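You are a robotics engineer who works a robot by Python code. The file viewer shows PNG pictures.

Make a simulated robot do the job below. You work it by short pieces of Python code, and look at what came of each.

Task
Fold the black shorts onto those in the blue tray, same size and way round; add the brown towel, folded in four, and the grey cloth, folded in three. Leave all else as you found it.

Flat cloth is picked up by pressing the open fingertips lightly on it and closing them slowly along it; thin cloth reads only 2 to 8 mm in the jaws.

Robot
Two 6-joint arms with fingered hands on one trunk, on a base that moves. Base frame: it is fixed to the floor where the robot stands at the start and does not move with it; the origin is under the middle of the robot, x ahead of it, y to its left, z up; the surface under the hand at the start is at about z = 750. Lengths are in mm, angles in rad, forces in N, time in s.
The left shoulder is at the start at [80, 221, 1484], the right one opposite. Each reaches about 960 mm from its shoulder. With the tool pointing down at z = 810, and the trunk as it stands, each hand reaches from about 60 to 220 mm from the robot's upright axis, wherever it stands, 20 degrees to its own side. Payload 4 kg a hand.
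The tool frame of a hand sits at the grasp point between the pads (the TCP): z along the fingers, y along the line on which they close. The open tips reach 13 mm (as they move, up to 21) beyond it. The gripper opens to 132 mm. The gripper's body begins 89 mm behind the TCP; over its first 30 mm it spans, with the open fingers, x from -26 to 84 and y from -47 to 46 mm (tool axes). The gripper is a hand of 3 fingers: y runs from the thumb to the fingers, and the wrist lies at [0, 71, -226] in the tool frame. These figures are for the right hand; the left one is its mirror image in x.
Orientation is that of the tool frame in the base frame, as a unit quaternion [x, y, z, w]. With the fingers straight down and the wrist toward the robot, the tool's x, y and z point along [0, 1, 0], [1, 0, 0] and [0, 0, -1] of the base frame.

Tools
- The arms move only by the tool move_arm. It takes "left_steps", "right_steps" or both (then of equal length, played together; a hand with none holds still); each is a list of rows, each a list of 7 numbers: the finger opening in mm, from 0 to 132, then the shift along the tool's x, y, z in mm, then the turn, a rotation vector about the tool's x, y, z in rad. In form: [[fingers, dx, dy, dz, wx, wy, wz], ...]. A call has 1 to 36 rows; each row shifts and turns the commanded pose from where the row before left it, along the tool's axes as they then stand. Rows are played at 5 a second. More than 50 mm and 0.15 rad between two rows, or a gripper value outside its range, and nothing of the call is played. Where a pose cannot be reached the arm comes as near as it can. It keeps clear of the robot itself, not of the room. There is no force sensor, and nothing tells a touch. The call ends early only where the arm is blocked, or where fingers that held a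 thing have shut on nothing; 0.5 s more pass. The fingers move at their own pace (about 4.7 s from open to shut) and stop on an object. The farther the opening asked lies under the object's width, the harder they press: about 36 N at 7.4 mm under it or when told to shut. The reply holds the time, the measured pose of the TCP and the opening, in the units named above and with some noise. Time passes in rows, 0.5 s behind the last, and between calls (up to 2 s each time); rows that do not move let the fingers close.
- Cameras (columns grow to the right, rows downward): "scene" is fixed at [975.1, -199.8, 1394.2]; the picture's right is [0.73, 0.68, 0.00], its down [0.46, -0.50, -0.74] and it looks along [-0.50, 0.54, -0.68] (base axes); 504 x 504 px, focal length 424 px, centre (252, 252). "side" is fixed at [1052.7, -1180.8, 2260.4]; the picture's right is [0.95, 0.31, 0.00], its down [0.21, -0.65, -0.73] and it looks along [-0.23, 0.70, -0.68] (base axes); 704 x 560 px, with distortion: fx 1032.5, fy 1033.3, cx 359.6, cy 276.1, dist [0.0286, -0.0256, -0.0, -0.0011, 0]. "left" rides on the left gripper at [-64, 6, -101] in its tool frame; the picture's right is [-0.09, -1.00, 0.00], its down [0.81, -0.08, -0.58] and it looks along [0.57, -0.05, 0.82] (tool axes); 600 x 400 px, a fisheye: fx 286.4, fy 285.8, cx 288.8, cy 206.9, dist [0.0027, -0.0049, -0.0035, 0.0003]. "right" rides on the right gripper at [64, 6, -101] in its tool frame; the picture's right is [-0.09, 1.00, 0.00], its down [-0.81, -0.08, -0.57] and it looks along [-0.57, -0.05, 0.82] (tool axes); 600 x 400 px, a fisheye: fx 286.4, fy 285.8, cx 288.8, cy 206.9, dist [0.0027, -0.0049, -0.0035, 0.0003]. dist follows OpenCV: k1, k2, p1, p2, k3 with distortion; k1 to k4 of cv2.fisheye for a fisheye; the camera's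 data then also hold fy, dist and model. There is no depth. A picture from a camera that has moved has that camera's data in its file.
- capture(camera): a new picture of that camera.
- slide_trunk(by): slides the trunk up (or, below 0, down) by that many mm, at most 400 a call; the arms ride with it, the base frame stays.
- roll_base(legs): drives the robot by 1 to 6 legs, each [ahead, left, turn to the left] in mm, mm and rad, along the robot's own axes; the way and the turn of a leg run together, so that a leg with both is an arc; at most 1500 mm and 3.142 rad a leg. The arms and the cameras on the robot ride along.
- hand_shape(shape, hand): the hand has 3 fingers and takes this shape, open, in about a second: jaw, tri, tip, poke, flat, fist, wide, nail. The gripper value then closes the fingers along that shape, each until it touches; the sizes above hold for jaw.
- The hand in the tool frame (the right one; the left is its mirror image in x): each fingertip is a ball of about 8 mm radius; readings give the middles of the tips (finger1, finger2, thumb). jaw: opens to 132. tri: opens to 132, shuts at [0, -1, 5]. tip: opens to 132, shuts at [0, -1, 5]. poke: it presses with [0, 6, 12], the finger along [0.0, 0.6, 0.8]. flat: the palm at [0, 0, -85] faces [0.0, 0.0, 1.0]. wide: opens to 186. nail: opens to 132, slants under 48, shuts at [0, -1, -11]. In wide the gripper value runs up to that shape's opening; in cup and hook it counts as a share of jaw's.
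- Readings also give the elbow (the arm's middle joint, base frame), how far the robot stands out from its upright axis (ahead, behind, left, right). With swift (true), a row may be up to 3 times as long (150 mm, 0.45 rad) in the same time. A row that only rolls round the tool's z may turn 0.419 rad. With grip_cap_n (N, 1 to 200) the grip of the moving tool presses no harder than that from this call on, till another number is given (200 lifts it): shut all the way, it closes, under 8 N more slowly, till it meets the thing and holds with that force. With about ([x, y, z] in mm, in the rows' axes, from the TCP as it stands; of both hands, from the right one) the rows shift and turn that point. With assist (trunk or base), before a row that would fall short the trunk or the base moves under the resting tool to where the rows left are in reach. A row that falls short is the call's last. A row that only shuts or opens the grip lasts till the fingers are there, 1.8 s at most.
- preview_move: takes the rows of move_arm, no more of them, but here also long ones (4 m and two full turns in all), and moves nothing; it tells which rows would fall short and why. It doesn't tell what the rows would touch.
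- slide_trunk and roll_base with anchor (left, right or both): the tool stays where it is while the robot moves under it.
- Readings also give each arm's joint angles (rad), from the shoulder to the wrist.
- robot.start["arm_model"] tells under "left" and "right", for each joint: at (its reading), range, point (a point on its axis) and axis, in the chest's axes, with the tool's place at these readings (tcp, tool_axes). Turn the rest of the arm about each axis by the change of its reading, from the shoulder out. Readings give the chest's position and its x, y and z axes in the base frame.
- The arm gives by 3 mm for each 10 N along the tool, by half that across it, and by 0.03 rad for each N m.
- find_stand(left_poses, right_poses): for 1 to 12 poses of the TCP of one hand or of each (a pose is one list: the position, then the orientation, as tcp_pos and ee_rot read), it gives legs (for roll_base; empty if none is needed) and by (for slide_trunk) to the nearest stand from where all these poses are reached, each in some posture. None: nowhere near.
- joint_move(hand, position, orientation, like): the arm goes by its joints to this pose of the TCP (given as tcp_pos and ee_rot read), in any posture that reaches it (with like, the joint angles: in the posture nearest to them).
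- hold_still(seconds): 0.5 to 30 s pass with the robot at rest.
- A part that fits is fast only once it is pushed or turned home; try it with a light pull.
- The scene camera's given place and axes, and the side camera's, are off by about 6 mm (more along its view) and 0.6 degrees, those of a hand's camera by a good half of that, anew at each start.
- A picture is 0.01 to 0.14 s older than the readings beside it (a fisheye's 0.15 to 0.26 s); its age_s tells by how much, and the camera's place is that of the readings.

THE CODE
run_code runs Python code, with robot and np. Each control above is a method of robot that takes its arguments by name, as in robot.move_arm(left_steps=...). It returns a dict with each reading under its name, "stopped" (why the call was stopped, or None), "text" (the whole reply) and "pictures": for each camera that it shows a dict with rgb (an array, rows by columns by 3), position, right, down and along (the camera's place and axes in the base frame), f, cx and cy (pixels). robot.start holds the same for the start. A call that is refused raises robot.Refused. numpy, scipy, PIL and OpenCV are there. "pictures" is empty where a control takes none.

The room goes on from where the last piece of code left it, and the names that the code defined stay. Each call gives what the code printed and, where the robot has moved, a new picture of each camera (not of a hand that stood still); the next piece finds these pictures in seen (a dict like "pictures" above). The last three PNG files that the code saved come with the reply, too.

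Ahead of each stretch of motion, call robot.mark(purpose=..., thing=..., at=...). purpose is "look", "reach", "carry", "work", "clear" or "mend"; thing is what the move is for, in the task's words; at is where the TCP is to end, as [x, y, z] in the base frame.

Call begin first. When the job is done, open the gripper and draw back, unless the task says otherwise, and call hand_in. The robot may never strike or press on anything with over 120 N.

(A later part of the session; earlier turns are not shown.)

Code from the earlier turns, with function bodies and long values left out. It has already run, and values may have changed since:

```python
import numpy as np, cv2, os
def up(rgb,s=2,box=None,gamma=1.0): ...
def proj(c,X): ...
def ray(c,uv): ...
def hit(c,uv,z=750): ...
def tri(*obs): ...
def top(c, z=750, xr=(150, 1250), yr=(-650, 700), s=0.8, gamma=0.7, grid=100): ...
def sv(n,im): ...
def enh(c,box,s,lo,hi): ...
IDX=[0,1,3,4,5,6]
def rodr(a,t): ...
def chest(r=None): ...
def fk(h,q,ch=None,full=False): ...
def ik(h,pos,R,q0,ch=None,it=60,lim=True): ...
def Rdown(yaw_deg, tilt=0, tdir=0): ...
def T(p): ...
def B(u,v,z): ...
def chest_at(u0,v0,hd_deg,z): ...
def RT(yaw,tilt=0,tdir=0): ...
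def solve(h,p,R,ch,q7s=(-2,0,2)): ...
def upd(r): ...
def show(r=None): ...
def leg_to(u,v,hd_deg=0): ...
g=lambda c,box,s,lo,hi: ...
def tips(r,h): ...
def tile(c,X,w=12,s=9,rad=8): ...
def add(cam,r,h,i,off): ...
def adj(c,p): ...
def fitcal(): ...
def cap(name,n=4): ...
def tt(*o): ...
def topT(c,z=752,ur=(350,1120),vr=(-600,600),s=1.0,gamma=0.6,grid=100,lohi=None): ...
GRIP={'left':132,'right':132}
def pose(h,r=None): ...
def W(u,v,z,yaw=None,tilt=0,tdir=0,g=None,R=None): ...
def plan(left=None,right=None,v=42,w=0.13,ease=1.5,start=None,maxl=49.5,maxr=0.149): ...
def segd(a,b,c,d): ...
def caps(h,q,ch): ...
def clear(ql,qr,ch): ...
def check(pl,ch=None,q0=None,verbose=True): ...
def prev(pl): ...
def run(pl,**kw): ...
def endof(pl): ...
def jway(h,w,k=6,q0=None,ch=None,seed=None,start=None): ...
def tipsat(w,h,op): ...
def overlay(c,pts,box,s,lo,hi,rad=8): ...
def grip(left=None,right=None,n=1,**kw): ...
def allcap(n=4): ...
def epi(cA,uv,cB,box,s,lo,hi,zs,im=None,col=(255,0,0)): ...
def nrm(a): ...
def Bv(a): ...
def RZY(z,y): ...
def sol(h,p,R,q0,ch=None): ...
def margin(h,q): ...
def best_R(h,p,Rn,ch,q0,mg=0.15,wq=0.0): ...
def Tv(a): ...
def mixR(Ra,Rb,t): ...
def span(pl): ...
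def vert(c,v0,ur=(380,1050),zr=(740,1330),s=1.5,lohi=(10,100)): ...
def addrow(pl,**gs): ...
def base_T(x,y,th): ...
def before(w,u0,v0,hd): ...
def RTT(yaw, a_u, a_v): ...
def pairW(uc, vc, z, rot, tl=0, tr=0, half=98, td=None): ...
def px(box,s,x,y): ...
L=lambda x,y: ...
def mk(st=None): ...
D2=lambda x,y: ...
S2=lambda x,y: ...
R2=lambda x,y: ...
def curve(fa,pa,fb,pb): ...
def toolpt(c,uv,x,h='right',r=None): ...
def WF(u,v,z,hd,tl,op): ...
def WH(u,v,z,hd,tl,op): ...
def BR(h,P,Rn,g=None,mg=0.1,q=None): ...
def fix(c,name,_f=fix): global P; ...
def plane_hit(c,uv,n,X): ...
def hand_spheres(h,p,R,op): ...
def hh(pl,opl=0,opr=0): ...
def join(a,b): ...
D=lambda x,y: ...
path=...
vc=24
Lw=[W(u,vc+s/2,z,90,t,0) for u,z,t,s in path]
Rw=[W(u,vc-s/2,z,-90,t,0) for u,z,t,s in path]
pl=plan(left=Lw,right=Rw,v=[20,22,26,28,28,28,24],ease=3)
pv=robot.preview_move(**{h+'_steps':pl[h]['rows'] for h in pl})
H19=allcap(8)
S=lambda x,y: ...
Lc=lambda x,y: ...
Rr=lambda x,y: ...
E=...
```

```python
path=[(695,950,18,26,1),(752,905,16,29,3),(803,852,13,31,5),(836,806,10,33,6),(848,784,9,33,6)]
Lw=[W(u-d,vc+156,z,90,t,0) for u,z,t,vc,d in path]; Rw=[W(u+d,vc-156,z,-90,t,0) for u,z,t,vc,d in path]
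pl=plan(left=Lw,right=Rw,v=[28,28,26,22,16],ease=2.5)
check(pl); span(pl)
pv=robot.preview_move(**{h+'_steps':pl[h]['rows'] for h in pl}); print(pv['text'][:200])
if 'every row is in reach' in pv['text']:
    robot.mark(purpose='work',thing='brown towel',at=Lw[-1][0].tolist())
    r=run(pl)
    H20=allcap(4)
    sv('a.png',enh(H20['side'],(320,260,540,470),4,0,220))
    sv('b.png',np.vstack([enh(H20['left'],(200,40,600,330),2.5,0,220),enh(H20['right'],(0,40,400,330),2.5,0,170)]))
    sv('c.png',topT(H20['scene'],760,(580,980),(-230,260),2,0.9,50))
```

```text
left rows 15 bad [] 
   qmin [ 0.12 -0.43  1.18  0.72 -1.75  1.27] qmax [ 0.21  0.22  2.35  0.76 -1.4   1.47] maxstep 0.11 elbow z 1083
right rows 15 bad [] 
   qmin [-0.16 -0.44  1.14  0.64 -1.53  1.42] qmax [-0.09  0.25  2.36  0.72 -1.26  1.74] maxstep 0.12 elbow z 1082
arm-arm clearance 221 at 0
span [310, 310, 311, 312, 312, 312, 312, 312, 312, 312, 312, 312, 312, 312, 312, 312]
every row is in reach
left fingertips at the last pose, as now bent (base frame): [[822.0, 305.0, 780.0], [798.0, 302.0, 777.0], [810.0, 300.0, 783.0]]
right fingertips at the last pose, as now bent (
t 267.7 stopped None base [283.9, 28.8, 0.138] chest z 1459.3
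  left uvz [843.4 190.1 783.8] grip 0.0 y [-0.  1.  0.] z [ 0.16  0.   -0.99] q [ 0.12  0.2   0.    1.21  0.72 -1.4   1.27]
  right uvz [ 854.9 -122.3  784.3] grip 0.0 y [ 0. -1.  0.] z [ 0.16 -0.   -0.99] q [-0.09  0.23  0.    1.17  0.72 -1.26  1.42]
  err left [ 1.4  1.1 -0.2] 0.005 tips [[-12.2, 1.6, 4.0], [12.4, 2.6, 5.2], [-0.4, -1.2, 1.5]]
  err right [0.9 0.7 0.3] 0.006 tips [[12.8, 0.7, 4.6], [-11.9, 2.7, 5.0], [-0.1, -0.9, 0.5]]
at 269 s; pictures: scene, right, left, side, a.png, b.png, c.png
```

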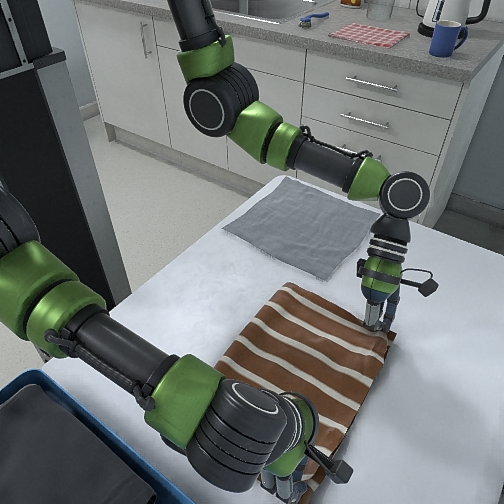

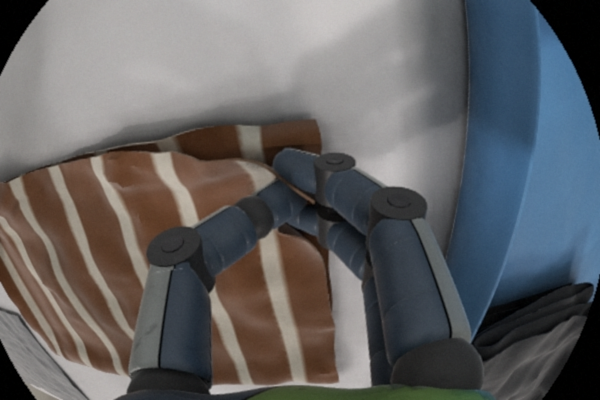

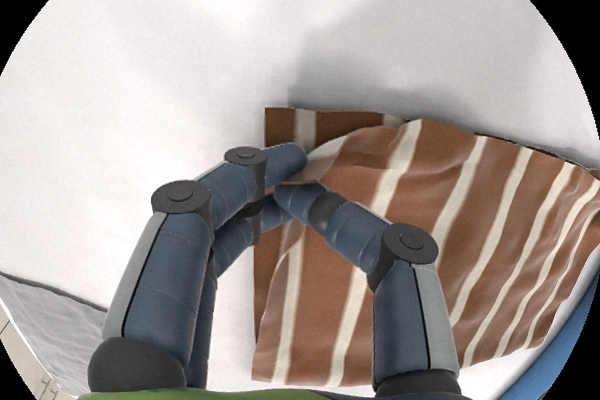

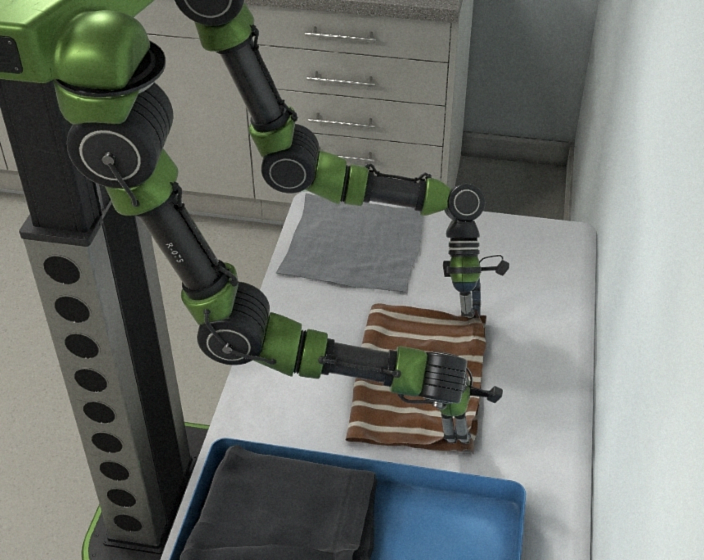

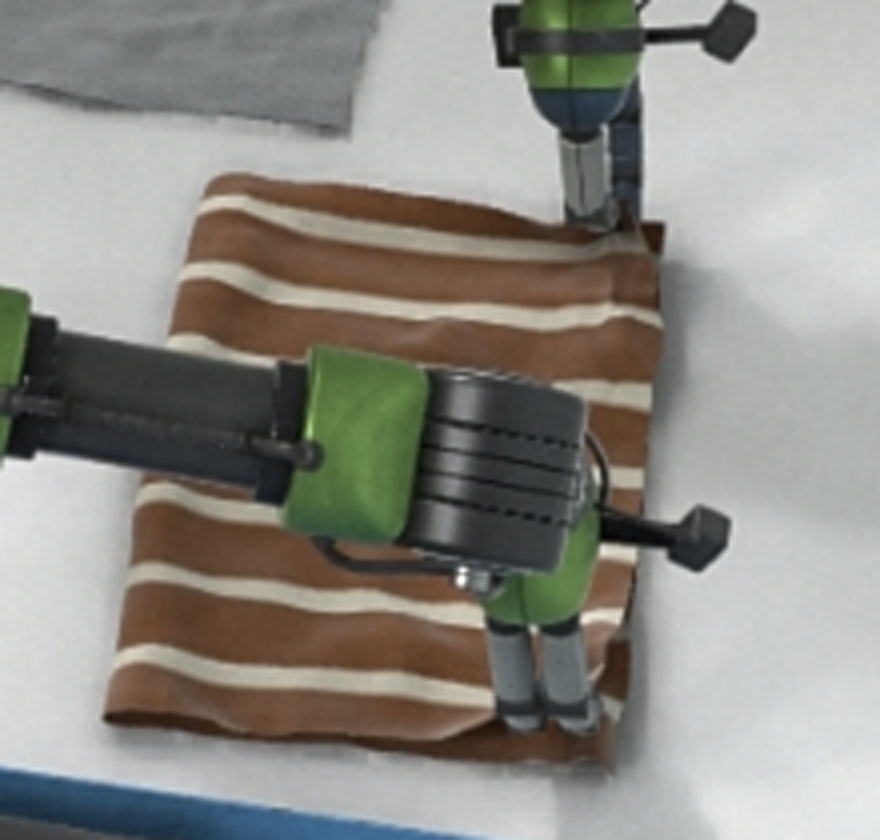

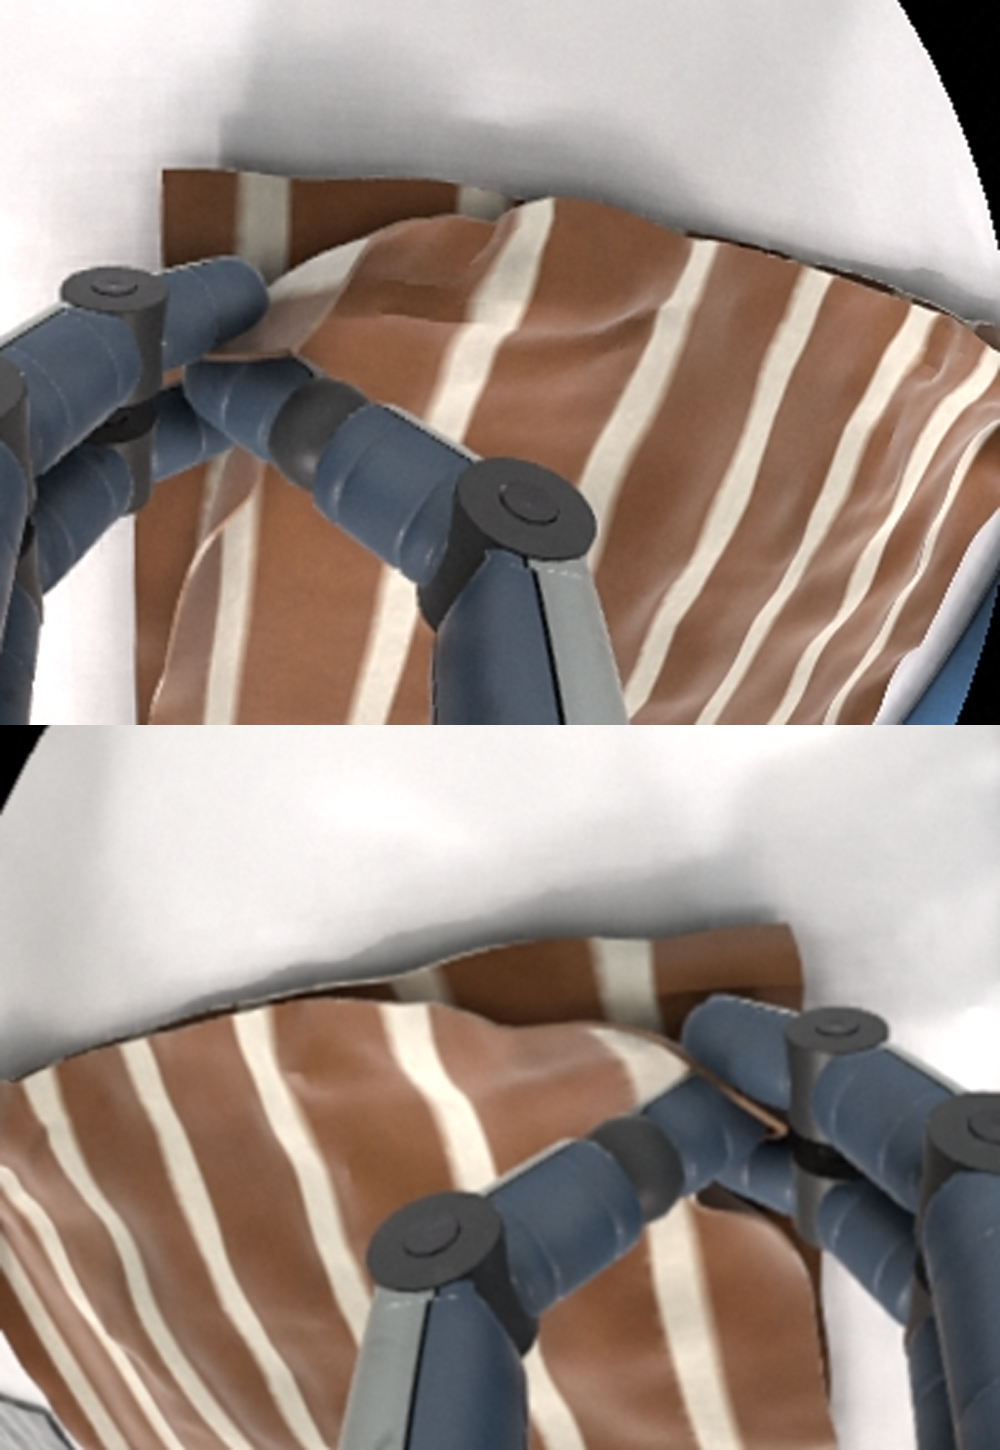

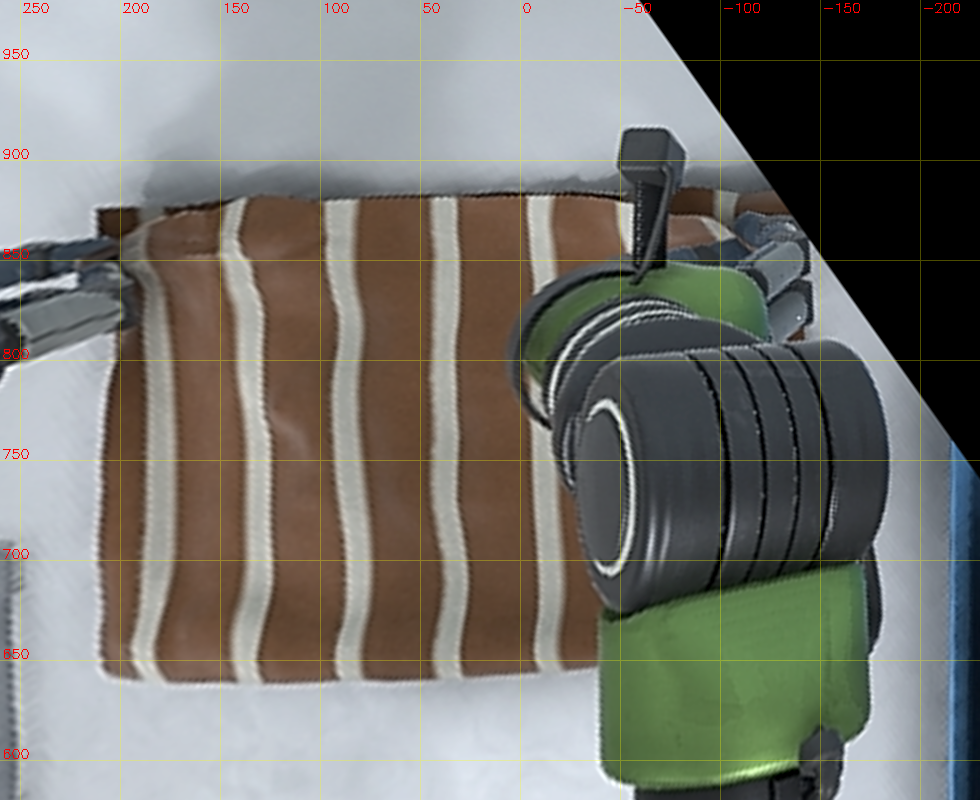

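```python
p1=plan(left=[W(844,190,776,90,5,0,g=0)],right=[W(856,-122,776,-90,5,0,g=0)],v=10,ease=0.5)
st=lambda p:{h:(p[h]['P'][-1],p[h]['R'][-1]) for h in p}
p1=addrow(p1,left=14,right=14)
GR=dict(GRIP); GRIP.update(left=14,right=14)
p2=plan(left=[W(845,210,777,90,4,0,g=16),W(846,228,780,90,3,0,g=20),W(835,232,825,90,0,0,g=56),W(760,140,860,90),W(664,34,835,90)],
        right=[W(856,-134,777,-90,4,0,g=16),W(857,-146,782,-90,3,0,g=20),W(857,-140,828,-90,0,0,g=56),W(858,-60,855,-90),W(858,37,835,-90)],v=[12,14,30,42,36],start=st(p1))
GRIP.update(GR)
pl=join(p1,p2); check(pl); print(hh(pl,56,56))
pv=robot.preview_move(**{h+'_steps':pl[h]['rows'] for h in pl}); print(pv['text'][:200])
if 'every row is in reach' in pv['text']:
    robot.mark(purpose='reach',thing='brown towel',at=B(664,34,765).tolist())
    r=run(pl)
    H21=allcap(4)
    sv('a.png',enh(H21['side'],(320,260,540,470),4,0,220))
    sv('b.png',np.vstack([topT(H21['right'],759,(620,930),(-170,250),2.2,0.9,50)]))
    sv('c.png',topT(H21['scene'],760,(580,980),(-230,260),2,0.9,50))
```

```text
left rows 17 bad [] 
   qmin [-0.33 -0.17  1.03  0.67 -1.69  1.25] qmax [ 0.2   0.32  1.79  0.72 -1.4   1.85] maxstep 0.15 elbow z 1083
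right rows 17 bad [] 
   qmin [-0.39  0.24  1.    0.68 -1.49  1.42] qmax [-0.04  0.45  1.23  0.72 -1.23  1.8 ] maxstep 0.09 elbow z 1104
arm-arm clearance 50 at 15
[186, 185, 185, 185, 191, 208, 229, 247, 248, 241, 200, 145, 111, 89, 61, 53, 64, 68]
every row is in reach
left fingertips at the last pose, as now bent (base frame): [[665.0, 126.0, 831.0], [641.0, 123.0, 831.0], [653.0, 122.0, 835.0]]
right fingertips at the last pose, as now bent (
t 273.8 stopped None base [283.9, 28.8, 0.138] chest z 1459.3
  left uvz [663.7  34.6 835.7] grip 55.6 y [-0.  1. -0.] z [-0. -0. -1.] q [-0.33 -0.18  0.    1.79  0.67 -1.4   1.86]
  right uvz [858.4  36.8 836.1] grip 55.5 y [ 0. -1. -0.] z [ 0.  0. -1.] q [-0.38  0.44  0.    1.02  0.68 -1.24  1.8 ]
  err left [-0.3  0.6  0.7] 0.006 tips [[-11.5, 34.7, 4.6], [12.1, 36.2, 4.4], [-0.4, -37.7, 4.4]]
  err right [ 0.4 -0.2  1.1] 0.003 tips [[12.1, 36.6, 5.2], [-11.7, 35.9, 5.3], [0.7, -36.8, 3.4]]
at 274 s; pictures: scene, right, left, side, a.png, b.png, c.png
```

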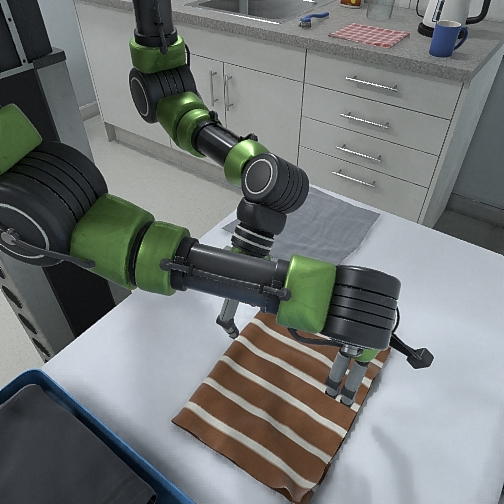

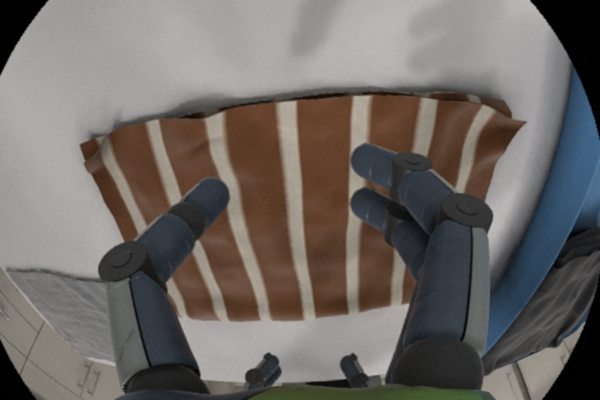

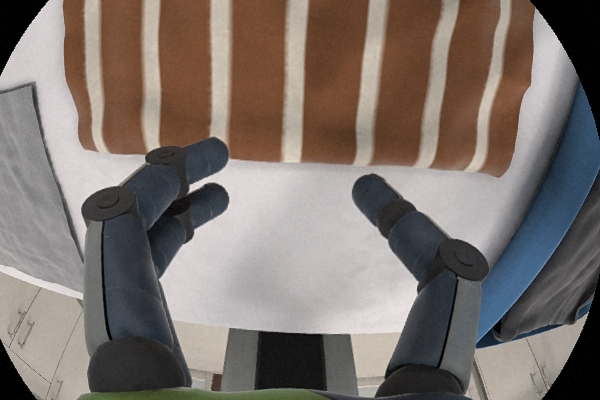

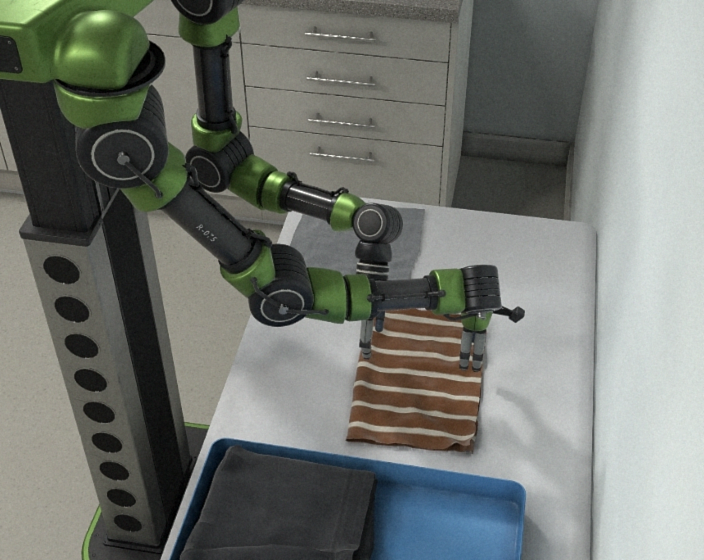

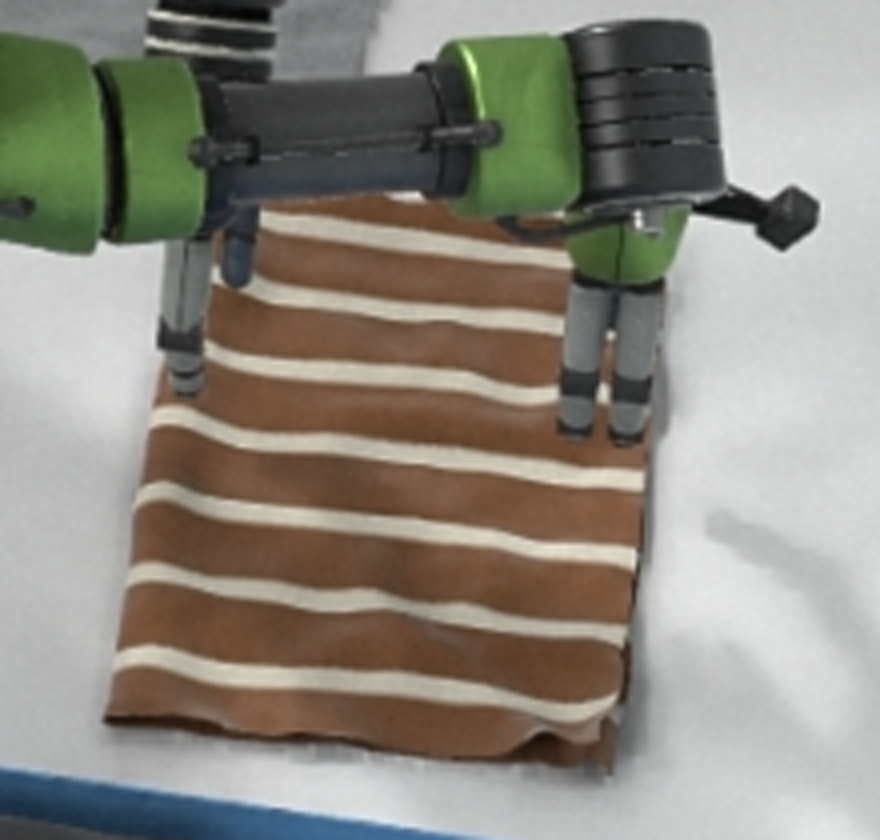

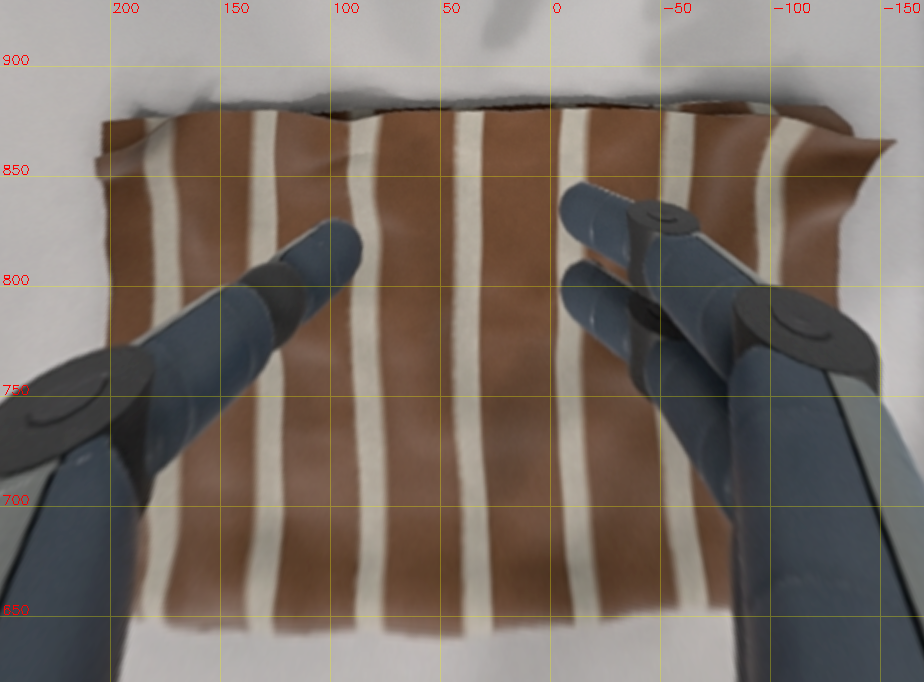

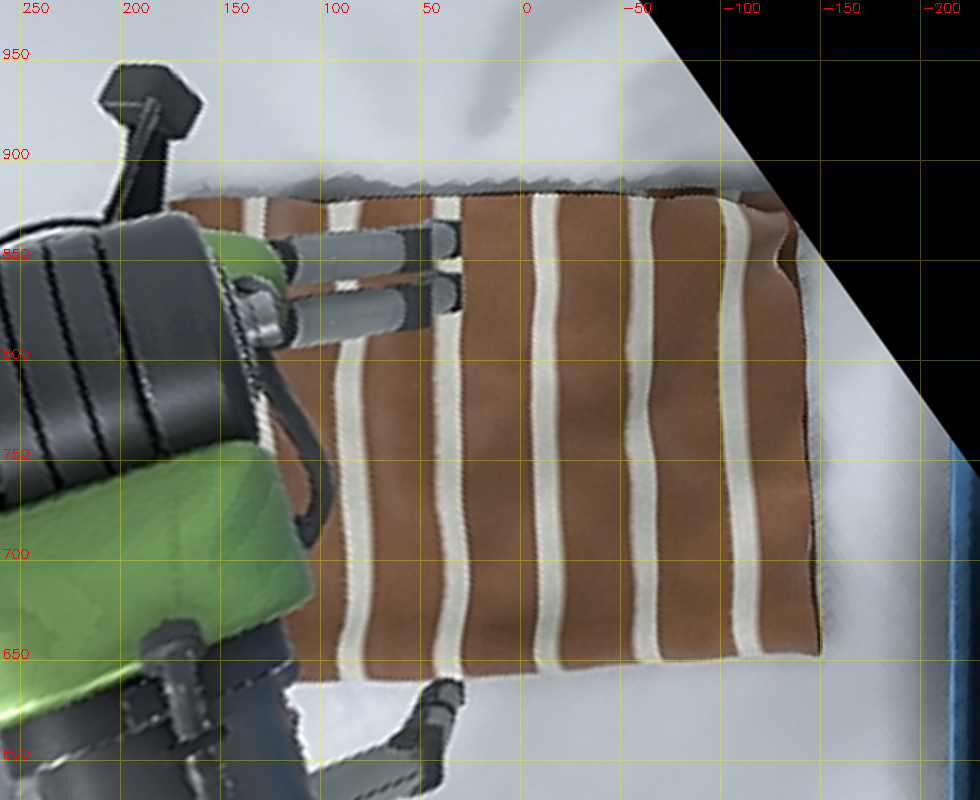

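```python
sv('a.png',topT(H21['left'],759,(620,800),(-170,250),2.4,0.9,25))
sv('b.png',topT(H21['side'],757,(680,1020),(-620,-190),2.2,0.9,50))
sv('c.png',topT(H21['side'],805,(680,1020),(-620,-190),2.2,0.9,50))
for u0,v0,hd,cz in [(285,-280,0,1380),(285,-290,0,1330),(285,-300,0,1400)]:
    ch=chest_at(u0,v0,hd,cz); print(u0,v0,hd,cz)
    for (u,z,t) in [(745,1000,25),(765,935,22),(850,850,20),(918,788,20)]:
        o=[]
        for h,v,yw,q0 in [('left',-307,12,[-.4,.3,0,1.2,.3,-1.7,.6]),('right',-493,-160,[0,.2,0,1.5,.2,-1.,2.8])]:
            q,Rb,e,d=best_R(h,B(u,v,z),RT(yw,t,0),ch,q0,mg=0.08); o.append((q[IDX].round(2).tolist(),round(e),round(d)))
        print('  ',(u,z,t),o)
```

```text
285 -280 0 1380
   (745, 1000, 25) [([-0.61, -0.01, 2.28, 0.26, -1.93, 0.96], 0, 26), ([0.1, -0.29, 2.49, 0.37, -1.16, 2.67], 0, 3)]
   (765, 935, 22) [([-0.56, 0.05, 2.06, 0.3, -1.93, 0.92], 0, 19), ([0.06, -0.3, 2.3, 0.33, -0.98, 2.65], 0, 0)]
   (850, 850, 20) [([-0.46, 0.33, 1.47, 0.29, -1.93, 0.76], 0, 6), ([0.04, -0.1, 1.88, 0.36, -0.81, 2.59], 0, 0)]
   (918, 788, 20) [([-0.41, 0.63, 0.83, 0.26, -1.71, 0.59], 0, 0), ([0.04, 0.08, 1.5, 0.44, -0.62, 2.48], 0, 0)]
285 -290 0 1330
   (745, 1000, 25) [([-0.59, -0.02, 2.41, 0.27, -1.93, 0.96], 0, 33), ([0.11, 0.01, 2.49, 0.43, -1.68, 2.84], 0, 17)]
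   (765, 935, 22) [([-0.54, 0.02, 2.21, 0.3, -1.93, 0.92], 0, 26), ([0.02, -0.24, 2.41, 0.26, -1.14, 2.75], 0, 0)]
   (850, 850, 20) [([-0.45, 0.25, 1.71, 0.3, -1.93, 0.79], 0, 15), ([0.01, -0.08, 2.01, 0.29, -0.94, 2.69], 0, 0)]
   (918, 788, 20) [([-0.39, 0.58, 1.05, 0.27, -1.89, 0.63], 0, 0), ([0.01, 0.08, 1.65, 0.34, -0.75, 2.61], 0, 0)]
285 -300 0 1400
   (745, 1000, 25) [([-0.57, -0.04, 2.26, 0.26, -1.93, 0.91], 0, 24), ([-0.03, -0.35, 2.45, 0.23, -1.01, 2.75], 0, 0)]
   (765, 935, 22) [([-0.52, 0.02, 2.04, 0.29, -1.93, 0.86], 0, 17), ([-0.02, -0.32, 2.25, 0.26, -0.9, 2.72], 0, 0)]
   (850, 850, 20) [([-0.43, 0.33, 1.42, 0.28, -1.93, 0.7], 0, 4), ([-0.02, -0.1, 1.83, 0.31, -0.73, 2.64], 0, 0)]
   (918, 788, 20) [([-0.37, 0.61, 0.79, 0.25, -1.67, 0.55], 0, 0), ([-0.01, 0.09, 1.44, 0.41, -0.55, 2.52], 0, 0)]
at 274 s; pictures: a.png, b.png, c.png
```

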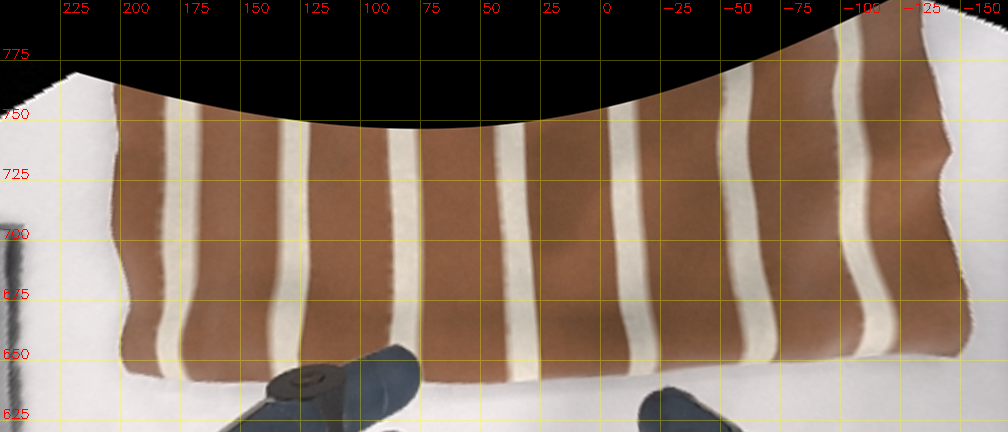

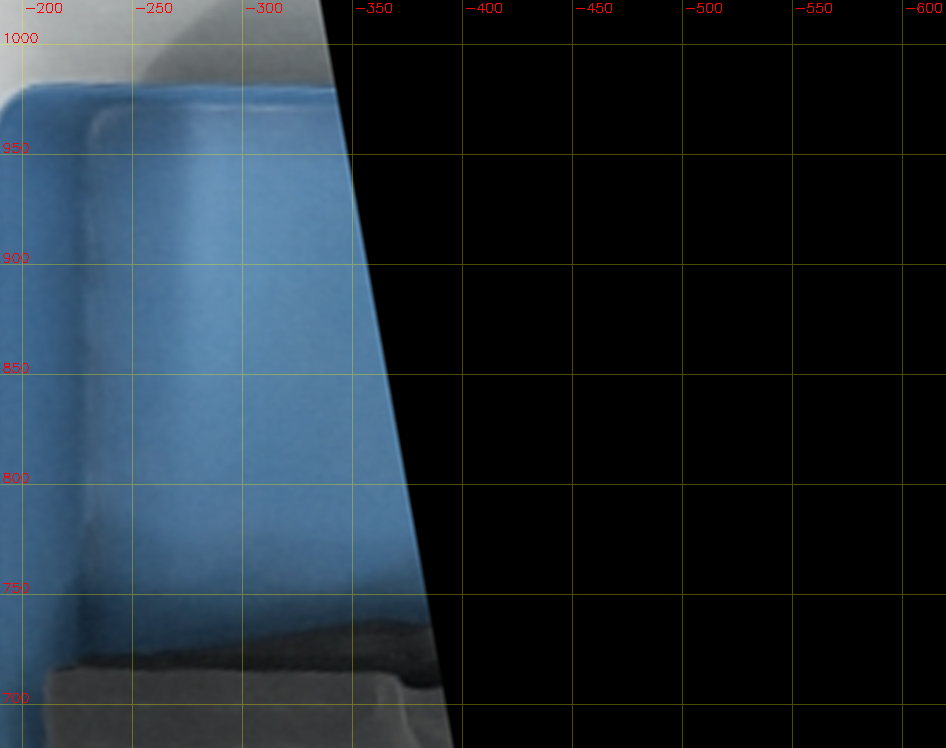

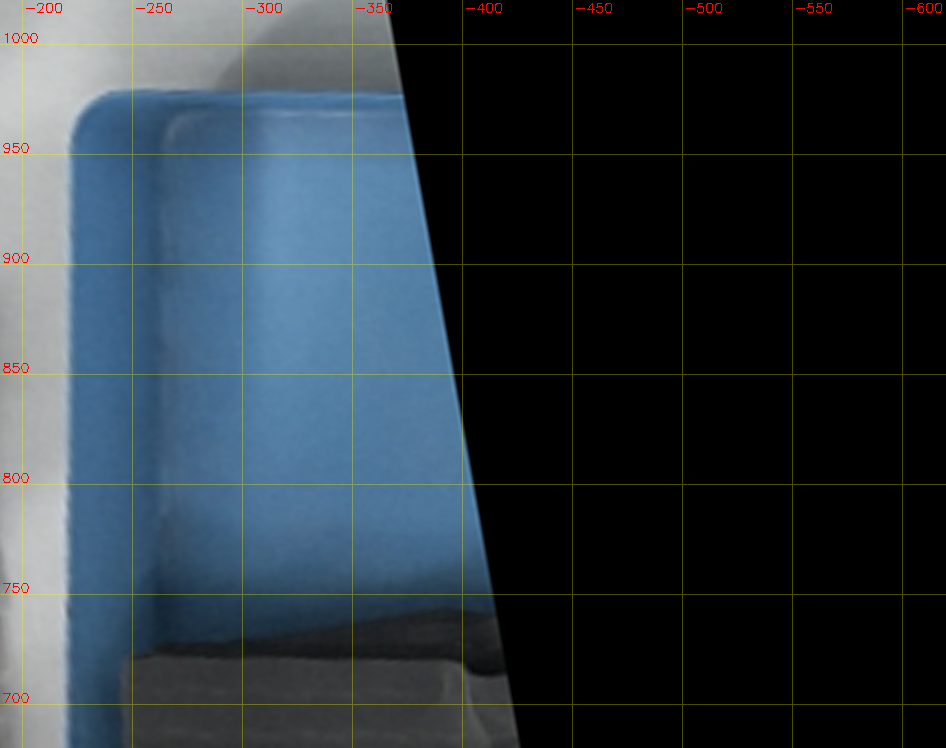

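```python
pl=plan(left=[W(671,30,800,91.5),W(672,30,763.5,91.5)],right=[W(857,35,800,-88.5),W(857,35,763.5,-88.5)],v=[22,14])
check(pl); print(hh(pl,56,56))
pv=robot.preview_move(**{h+'_steps':pl[h]['rows'] for h in pl}); print(pv['text'][:200])
if 'every row is in reach' in pv['text']:
    robot.mark(purpose='reach',thing='brown towel',at=B(672,30,764).tolist())
    r=run(pl)
    if min(T(pose(h)[0])[2] for h in pl)>764.3:
        r=grip(0,0,n=2)
    H22=allcap(3)
    sv('a.png',enh(H22['side'],(320,260,540,470),4,0,220))
    sv('b.png',np.vstack([enh(H22['left'],(60,40,540,330),2,0,220),enh(H22['right'],(60,40,540,330),2,0,170)]))
```

```text
left rows 6 bad [] 
   qmin [-0.34 -0.17  1.52  0.67 -1.4   1.74] qmax [-0.32 -0.12  1.78  0.7  -1.21  1.85] maxstep 0.07 elbow z 1083
right rows 6 bad [] 
   qmin [-0.38  0.46  0.53  0.68 -1.24  1.53] qmax [-0.38  0.59  1.    0.79 -1.01  1.79] maxstep 0.1 elbow z 1139
arm-arm clearance 53 at 5
[69, 67, 62, 61, 60, 60, 60]
every row is in reach
left fingertips at the last pose, as now bent (base frame): [[668.0, 156.0, 759.0], [644.0, 153.0, 759.0], [668.0, 83.0, 759.0]]
right fingertips at the last pose, as now bent (b
t 275.5 stopped None base [283.9, 28.8, 0.138] chest z 1459.5
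  left uvz [671.9  29.2 765.5] grip 55.9 y [-0.03  1.    0.  ] z [ 0.  0. -1.] q [-0.35 -0.12  0.    1.54  0.69 -1.21  1.76]
  right uvz [857.   34.8 766.2] grip 55.9 y [ 0.02 -1.    0.  ] z [ 0.  0. -1.] q [-0.38  0.56  0.    0.6   0.78 -1.03  1.56]
  err left [-0.1 -0.8  2. ] 0.004 tips [[-11.9, 35.9, 5.6], [12.1, 36.2, 4.4], [-0.4, -37.7, 4.4]]
  err right [-0.  -0.2  2.7] 0.004 tips [[12.1, 36.6, 5.2], [-11.7, 35.9, 5.3], [0.7, -36.8, 3.4]]
t 279.0 stopped None base [283.9, 28.8, 0.138] chest z 1459.2
  left uvz [673.4  29.5 765.3] grip 0.0 y [-0.03  1.    0.  ] z [ 0.  0. -1.] q [-0.34 -0.12  0.    1.54  0.69 -1.21  1.75]
  right uvz [857.5  34.6 765.9] grip 0.0 y [ 0.02 -1.   -0.  ] z [-0.  0. -1.] q [-0.38  0.56  0.    0.6   0.78 -1.04  1.56]
  tips [[[-11.7, 6.7, 5.0], [12.5, 6.8, 5.0], [0.2, -5.5, 3.0]], [[11.4, 11.9, 5.0], [-12.1, 11.7, 5.2], [0.0, -5.2, 4.1]]]
at 279 s; pictures: scene, right, left, side, a.png, b.png
```

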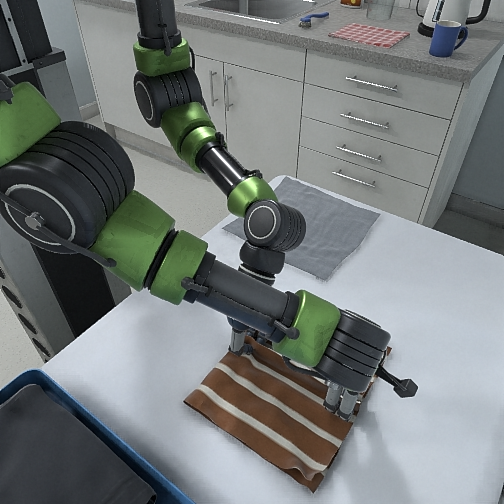

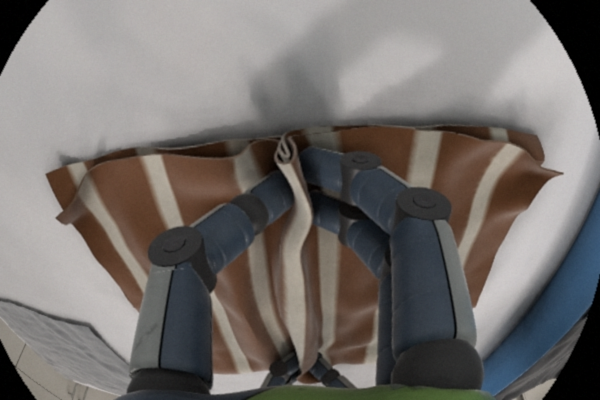

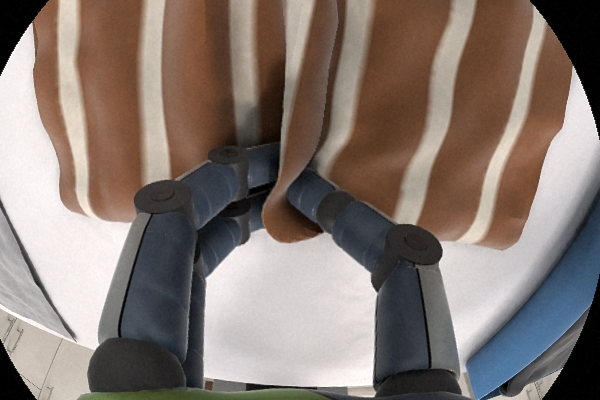

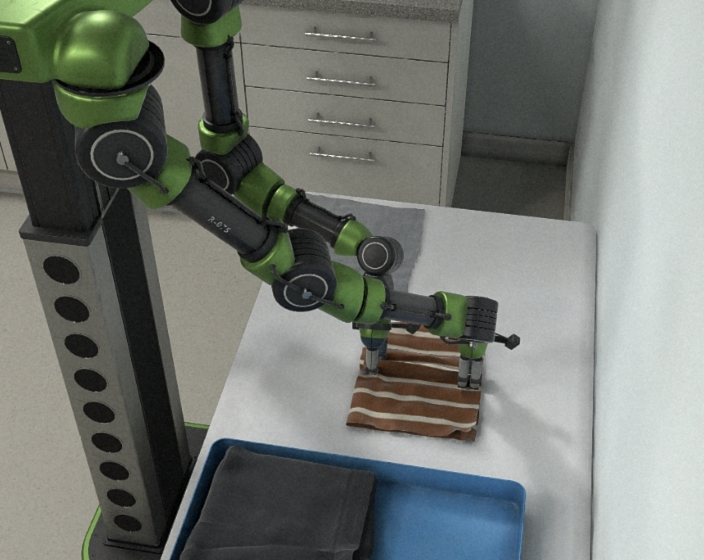

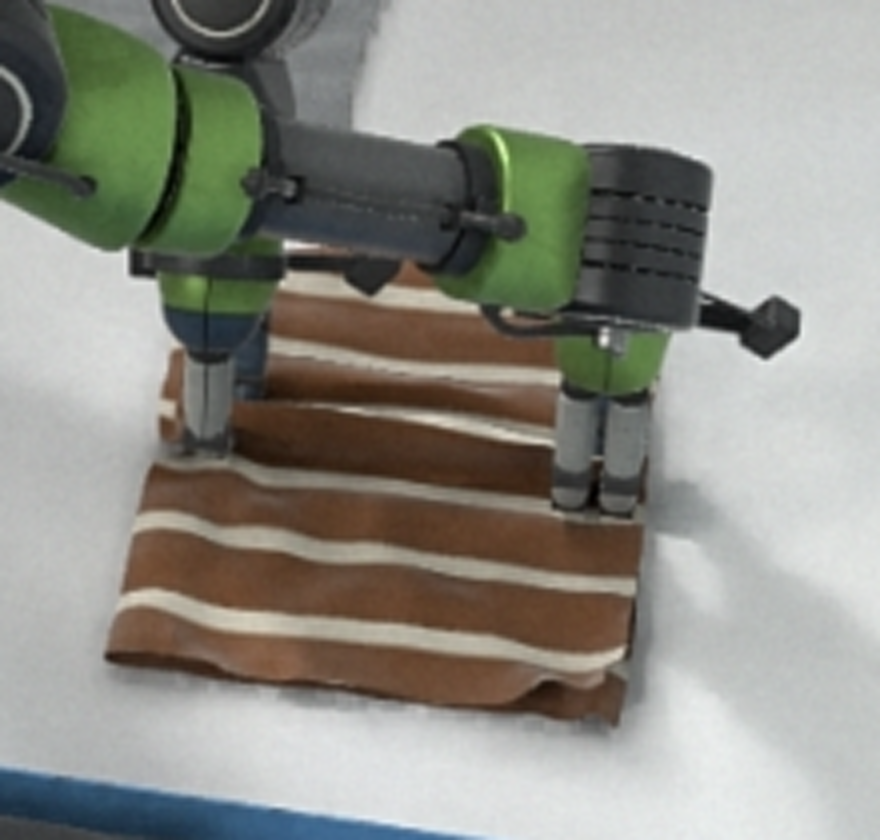

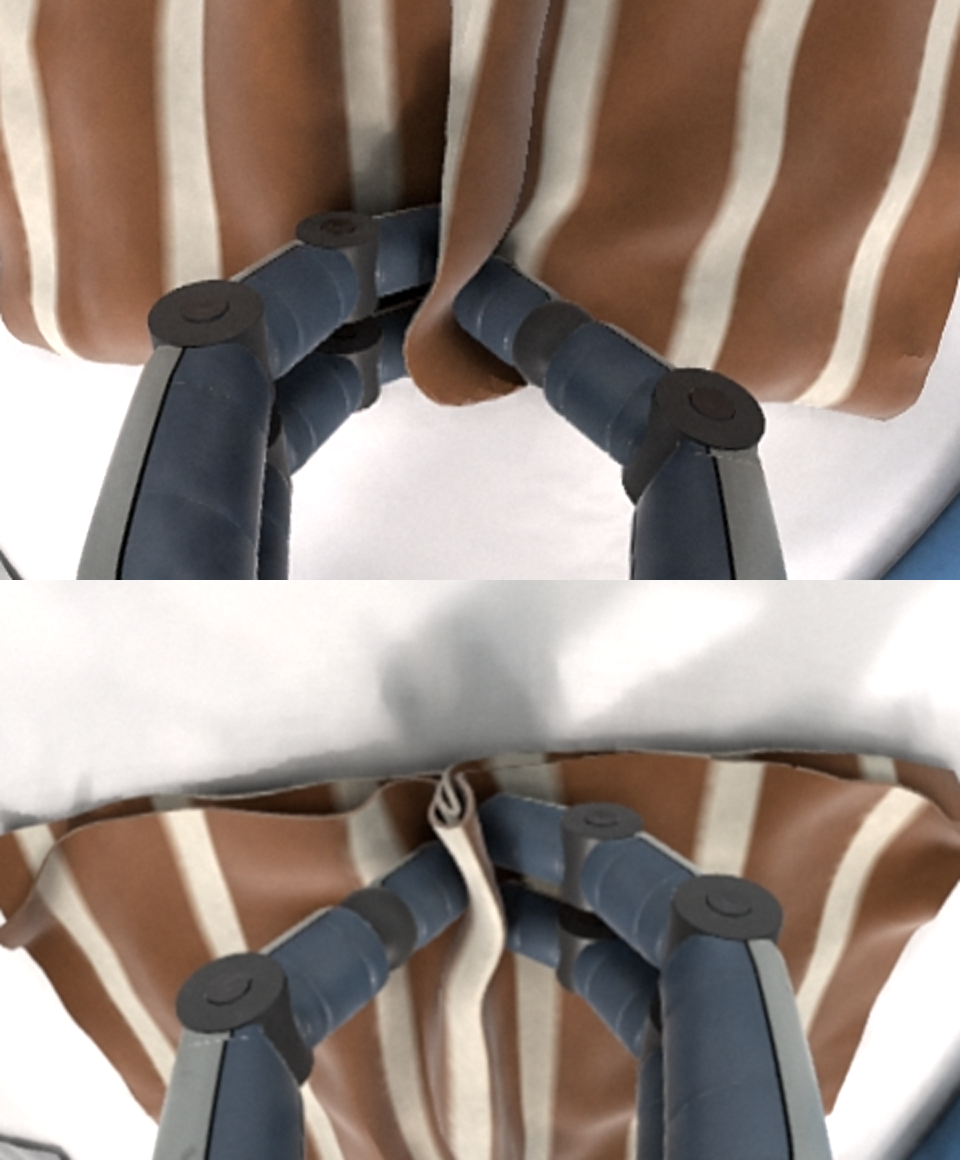

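```python
cz=chest()[0][2]
def pair(cu,cv,z,th,tl,tr,span=184):
    a=np.radians(181.5+th); d=np.array([np.cos(a),np.sin(a)])*span/2
    f=-th/91.5
    return (W(cu+d[0],cv+d[1],z,91.5-f*79.5,tl,0),W(cu-d[0],cv-d[1],z,-88.5-f*71.5,tr,0))
steps=[(765,32,840,0,0,0),(772,25,920,-6,6,4),(805,-10,975,-32,22,12),(855,-70,1000,-66,38,22),(900,-130,1000,-91.5,45,28)]
PP=[pair(*s) for s in steps]
pl=plan(left=[p[0] for p in PP],right=[p[1] for p in PP],v=[24,28,30,30,28],w=0.11,ease=3)
q=check(pl); span(pl); print(hh(pl,0,0))
pv=robot.preview_move(**{h+'_steps':pl[h]['rows'] for h in pl}); print(pv['text'][:300])
```

```text
left rows 23 bad [] 
   qmin [-0.49 -0.16  1.52  0.08 -1.84  0.67] qmax [-0.33  0.32  2.11  0.7  -1.22  1.9 ] maxstep 0.1 elbow z 1083
right rows 23 bad [] 
   qmin [-0.38  0.    0.54  0.35 -1.39  1.54] qmax [ 0.03  0.59  1.92  0.79 -0.8   2.61] maxstep 0.14 elbow z 1084
arm-arm clearance 52 at 4
span [184, 184, 184, 184, 184, 184, 184, 184, 184, 183, 183, 183, 184, 184, 183, 182, 181, 182, 185, 185, 184, 184, 184, 184]
[60, 60, 59, 59, 59, 59, 58, 59, 59, 60, 62, 66, 69, 69, 68, 67, 67, 67, 69, 67, 65, 64, 64, 64]
every row is in reach
left fingertips at the last pose, as now bent (base frame): [[907.0, 73.0, 1001.0], [901.0, 96.0, 997.0], [894.0, 81.0, 991.0]]
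right fingertips at the last pose, as now bent (base frame): [[919.0, -116.0, 989.0], [909.0, -94.0, 985.0], [927.0, -97.0, 996.0]]
at 279 s; pictures: scene, side
```

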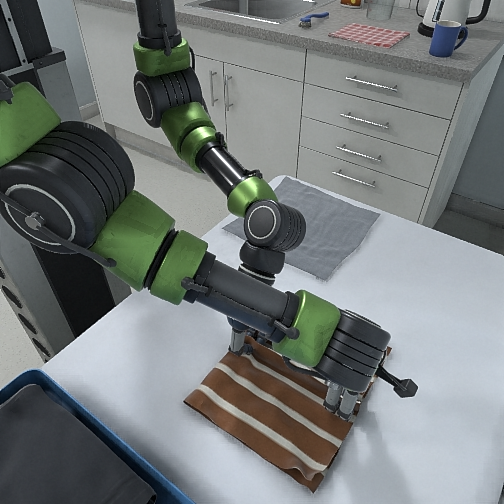

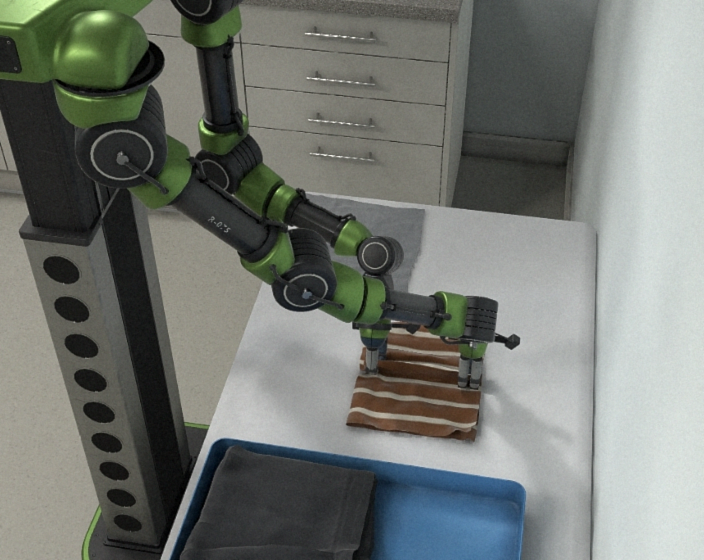

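```python
robot.mark(purpose='carry',thing='brown towel',at=B(810,-400,790).tolist())
r=run(pl)
H23=allcap(2)
sv('a.png',enh(H23['side'],(380,220,600,480),3.6,0,220))
```

```text
t 284.3 stopped None base [283.9, 28.8, 0.138] chest z 1459.3
  left uvz [898.6 -41.1 997.8] grip 0.0 y [0.7  0.21 0.69] z [ 0.7  -0.01 -0.71] q [-0.5   0.31  0.    1.65  0.08 -1.81  0.68]
  right uvz [ 899.2 -221.9  997.8] grip 0.0 y [-0.83 -0.34 -0.44] z [ 0.47  0.   -0.88] q [ 0.04 -0.01  0.    1.93  0.36 -0.8   2.6 ]
  err left [-1.4 -3.1 -2.2] 0.007 tips [[-11.7, 6.7, 5.0], [12.5, 6.8, 5.0], [0.2, -5.5, 3.0]]
  err right [-0.8  0.1 -2.2] 0.005 tips [[11.8, 9.6, 4.2], [-12.3, 10.1, 5.0], [-0.1, -2.7, 3.5]]
at 285 s; pictures: scene, right, left, side, a.png
```

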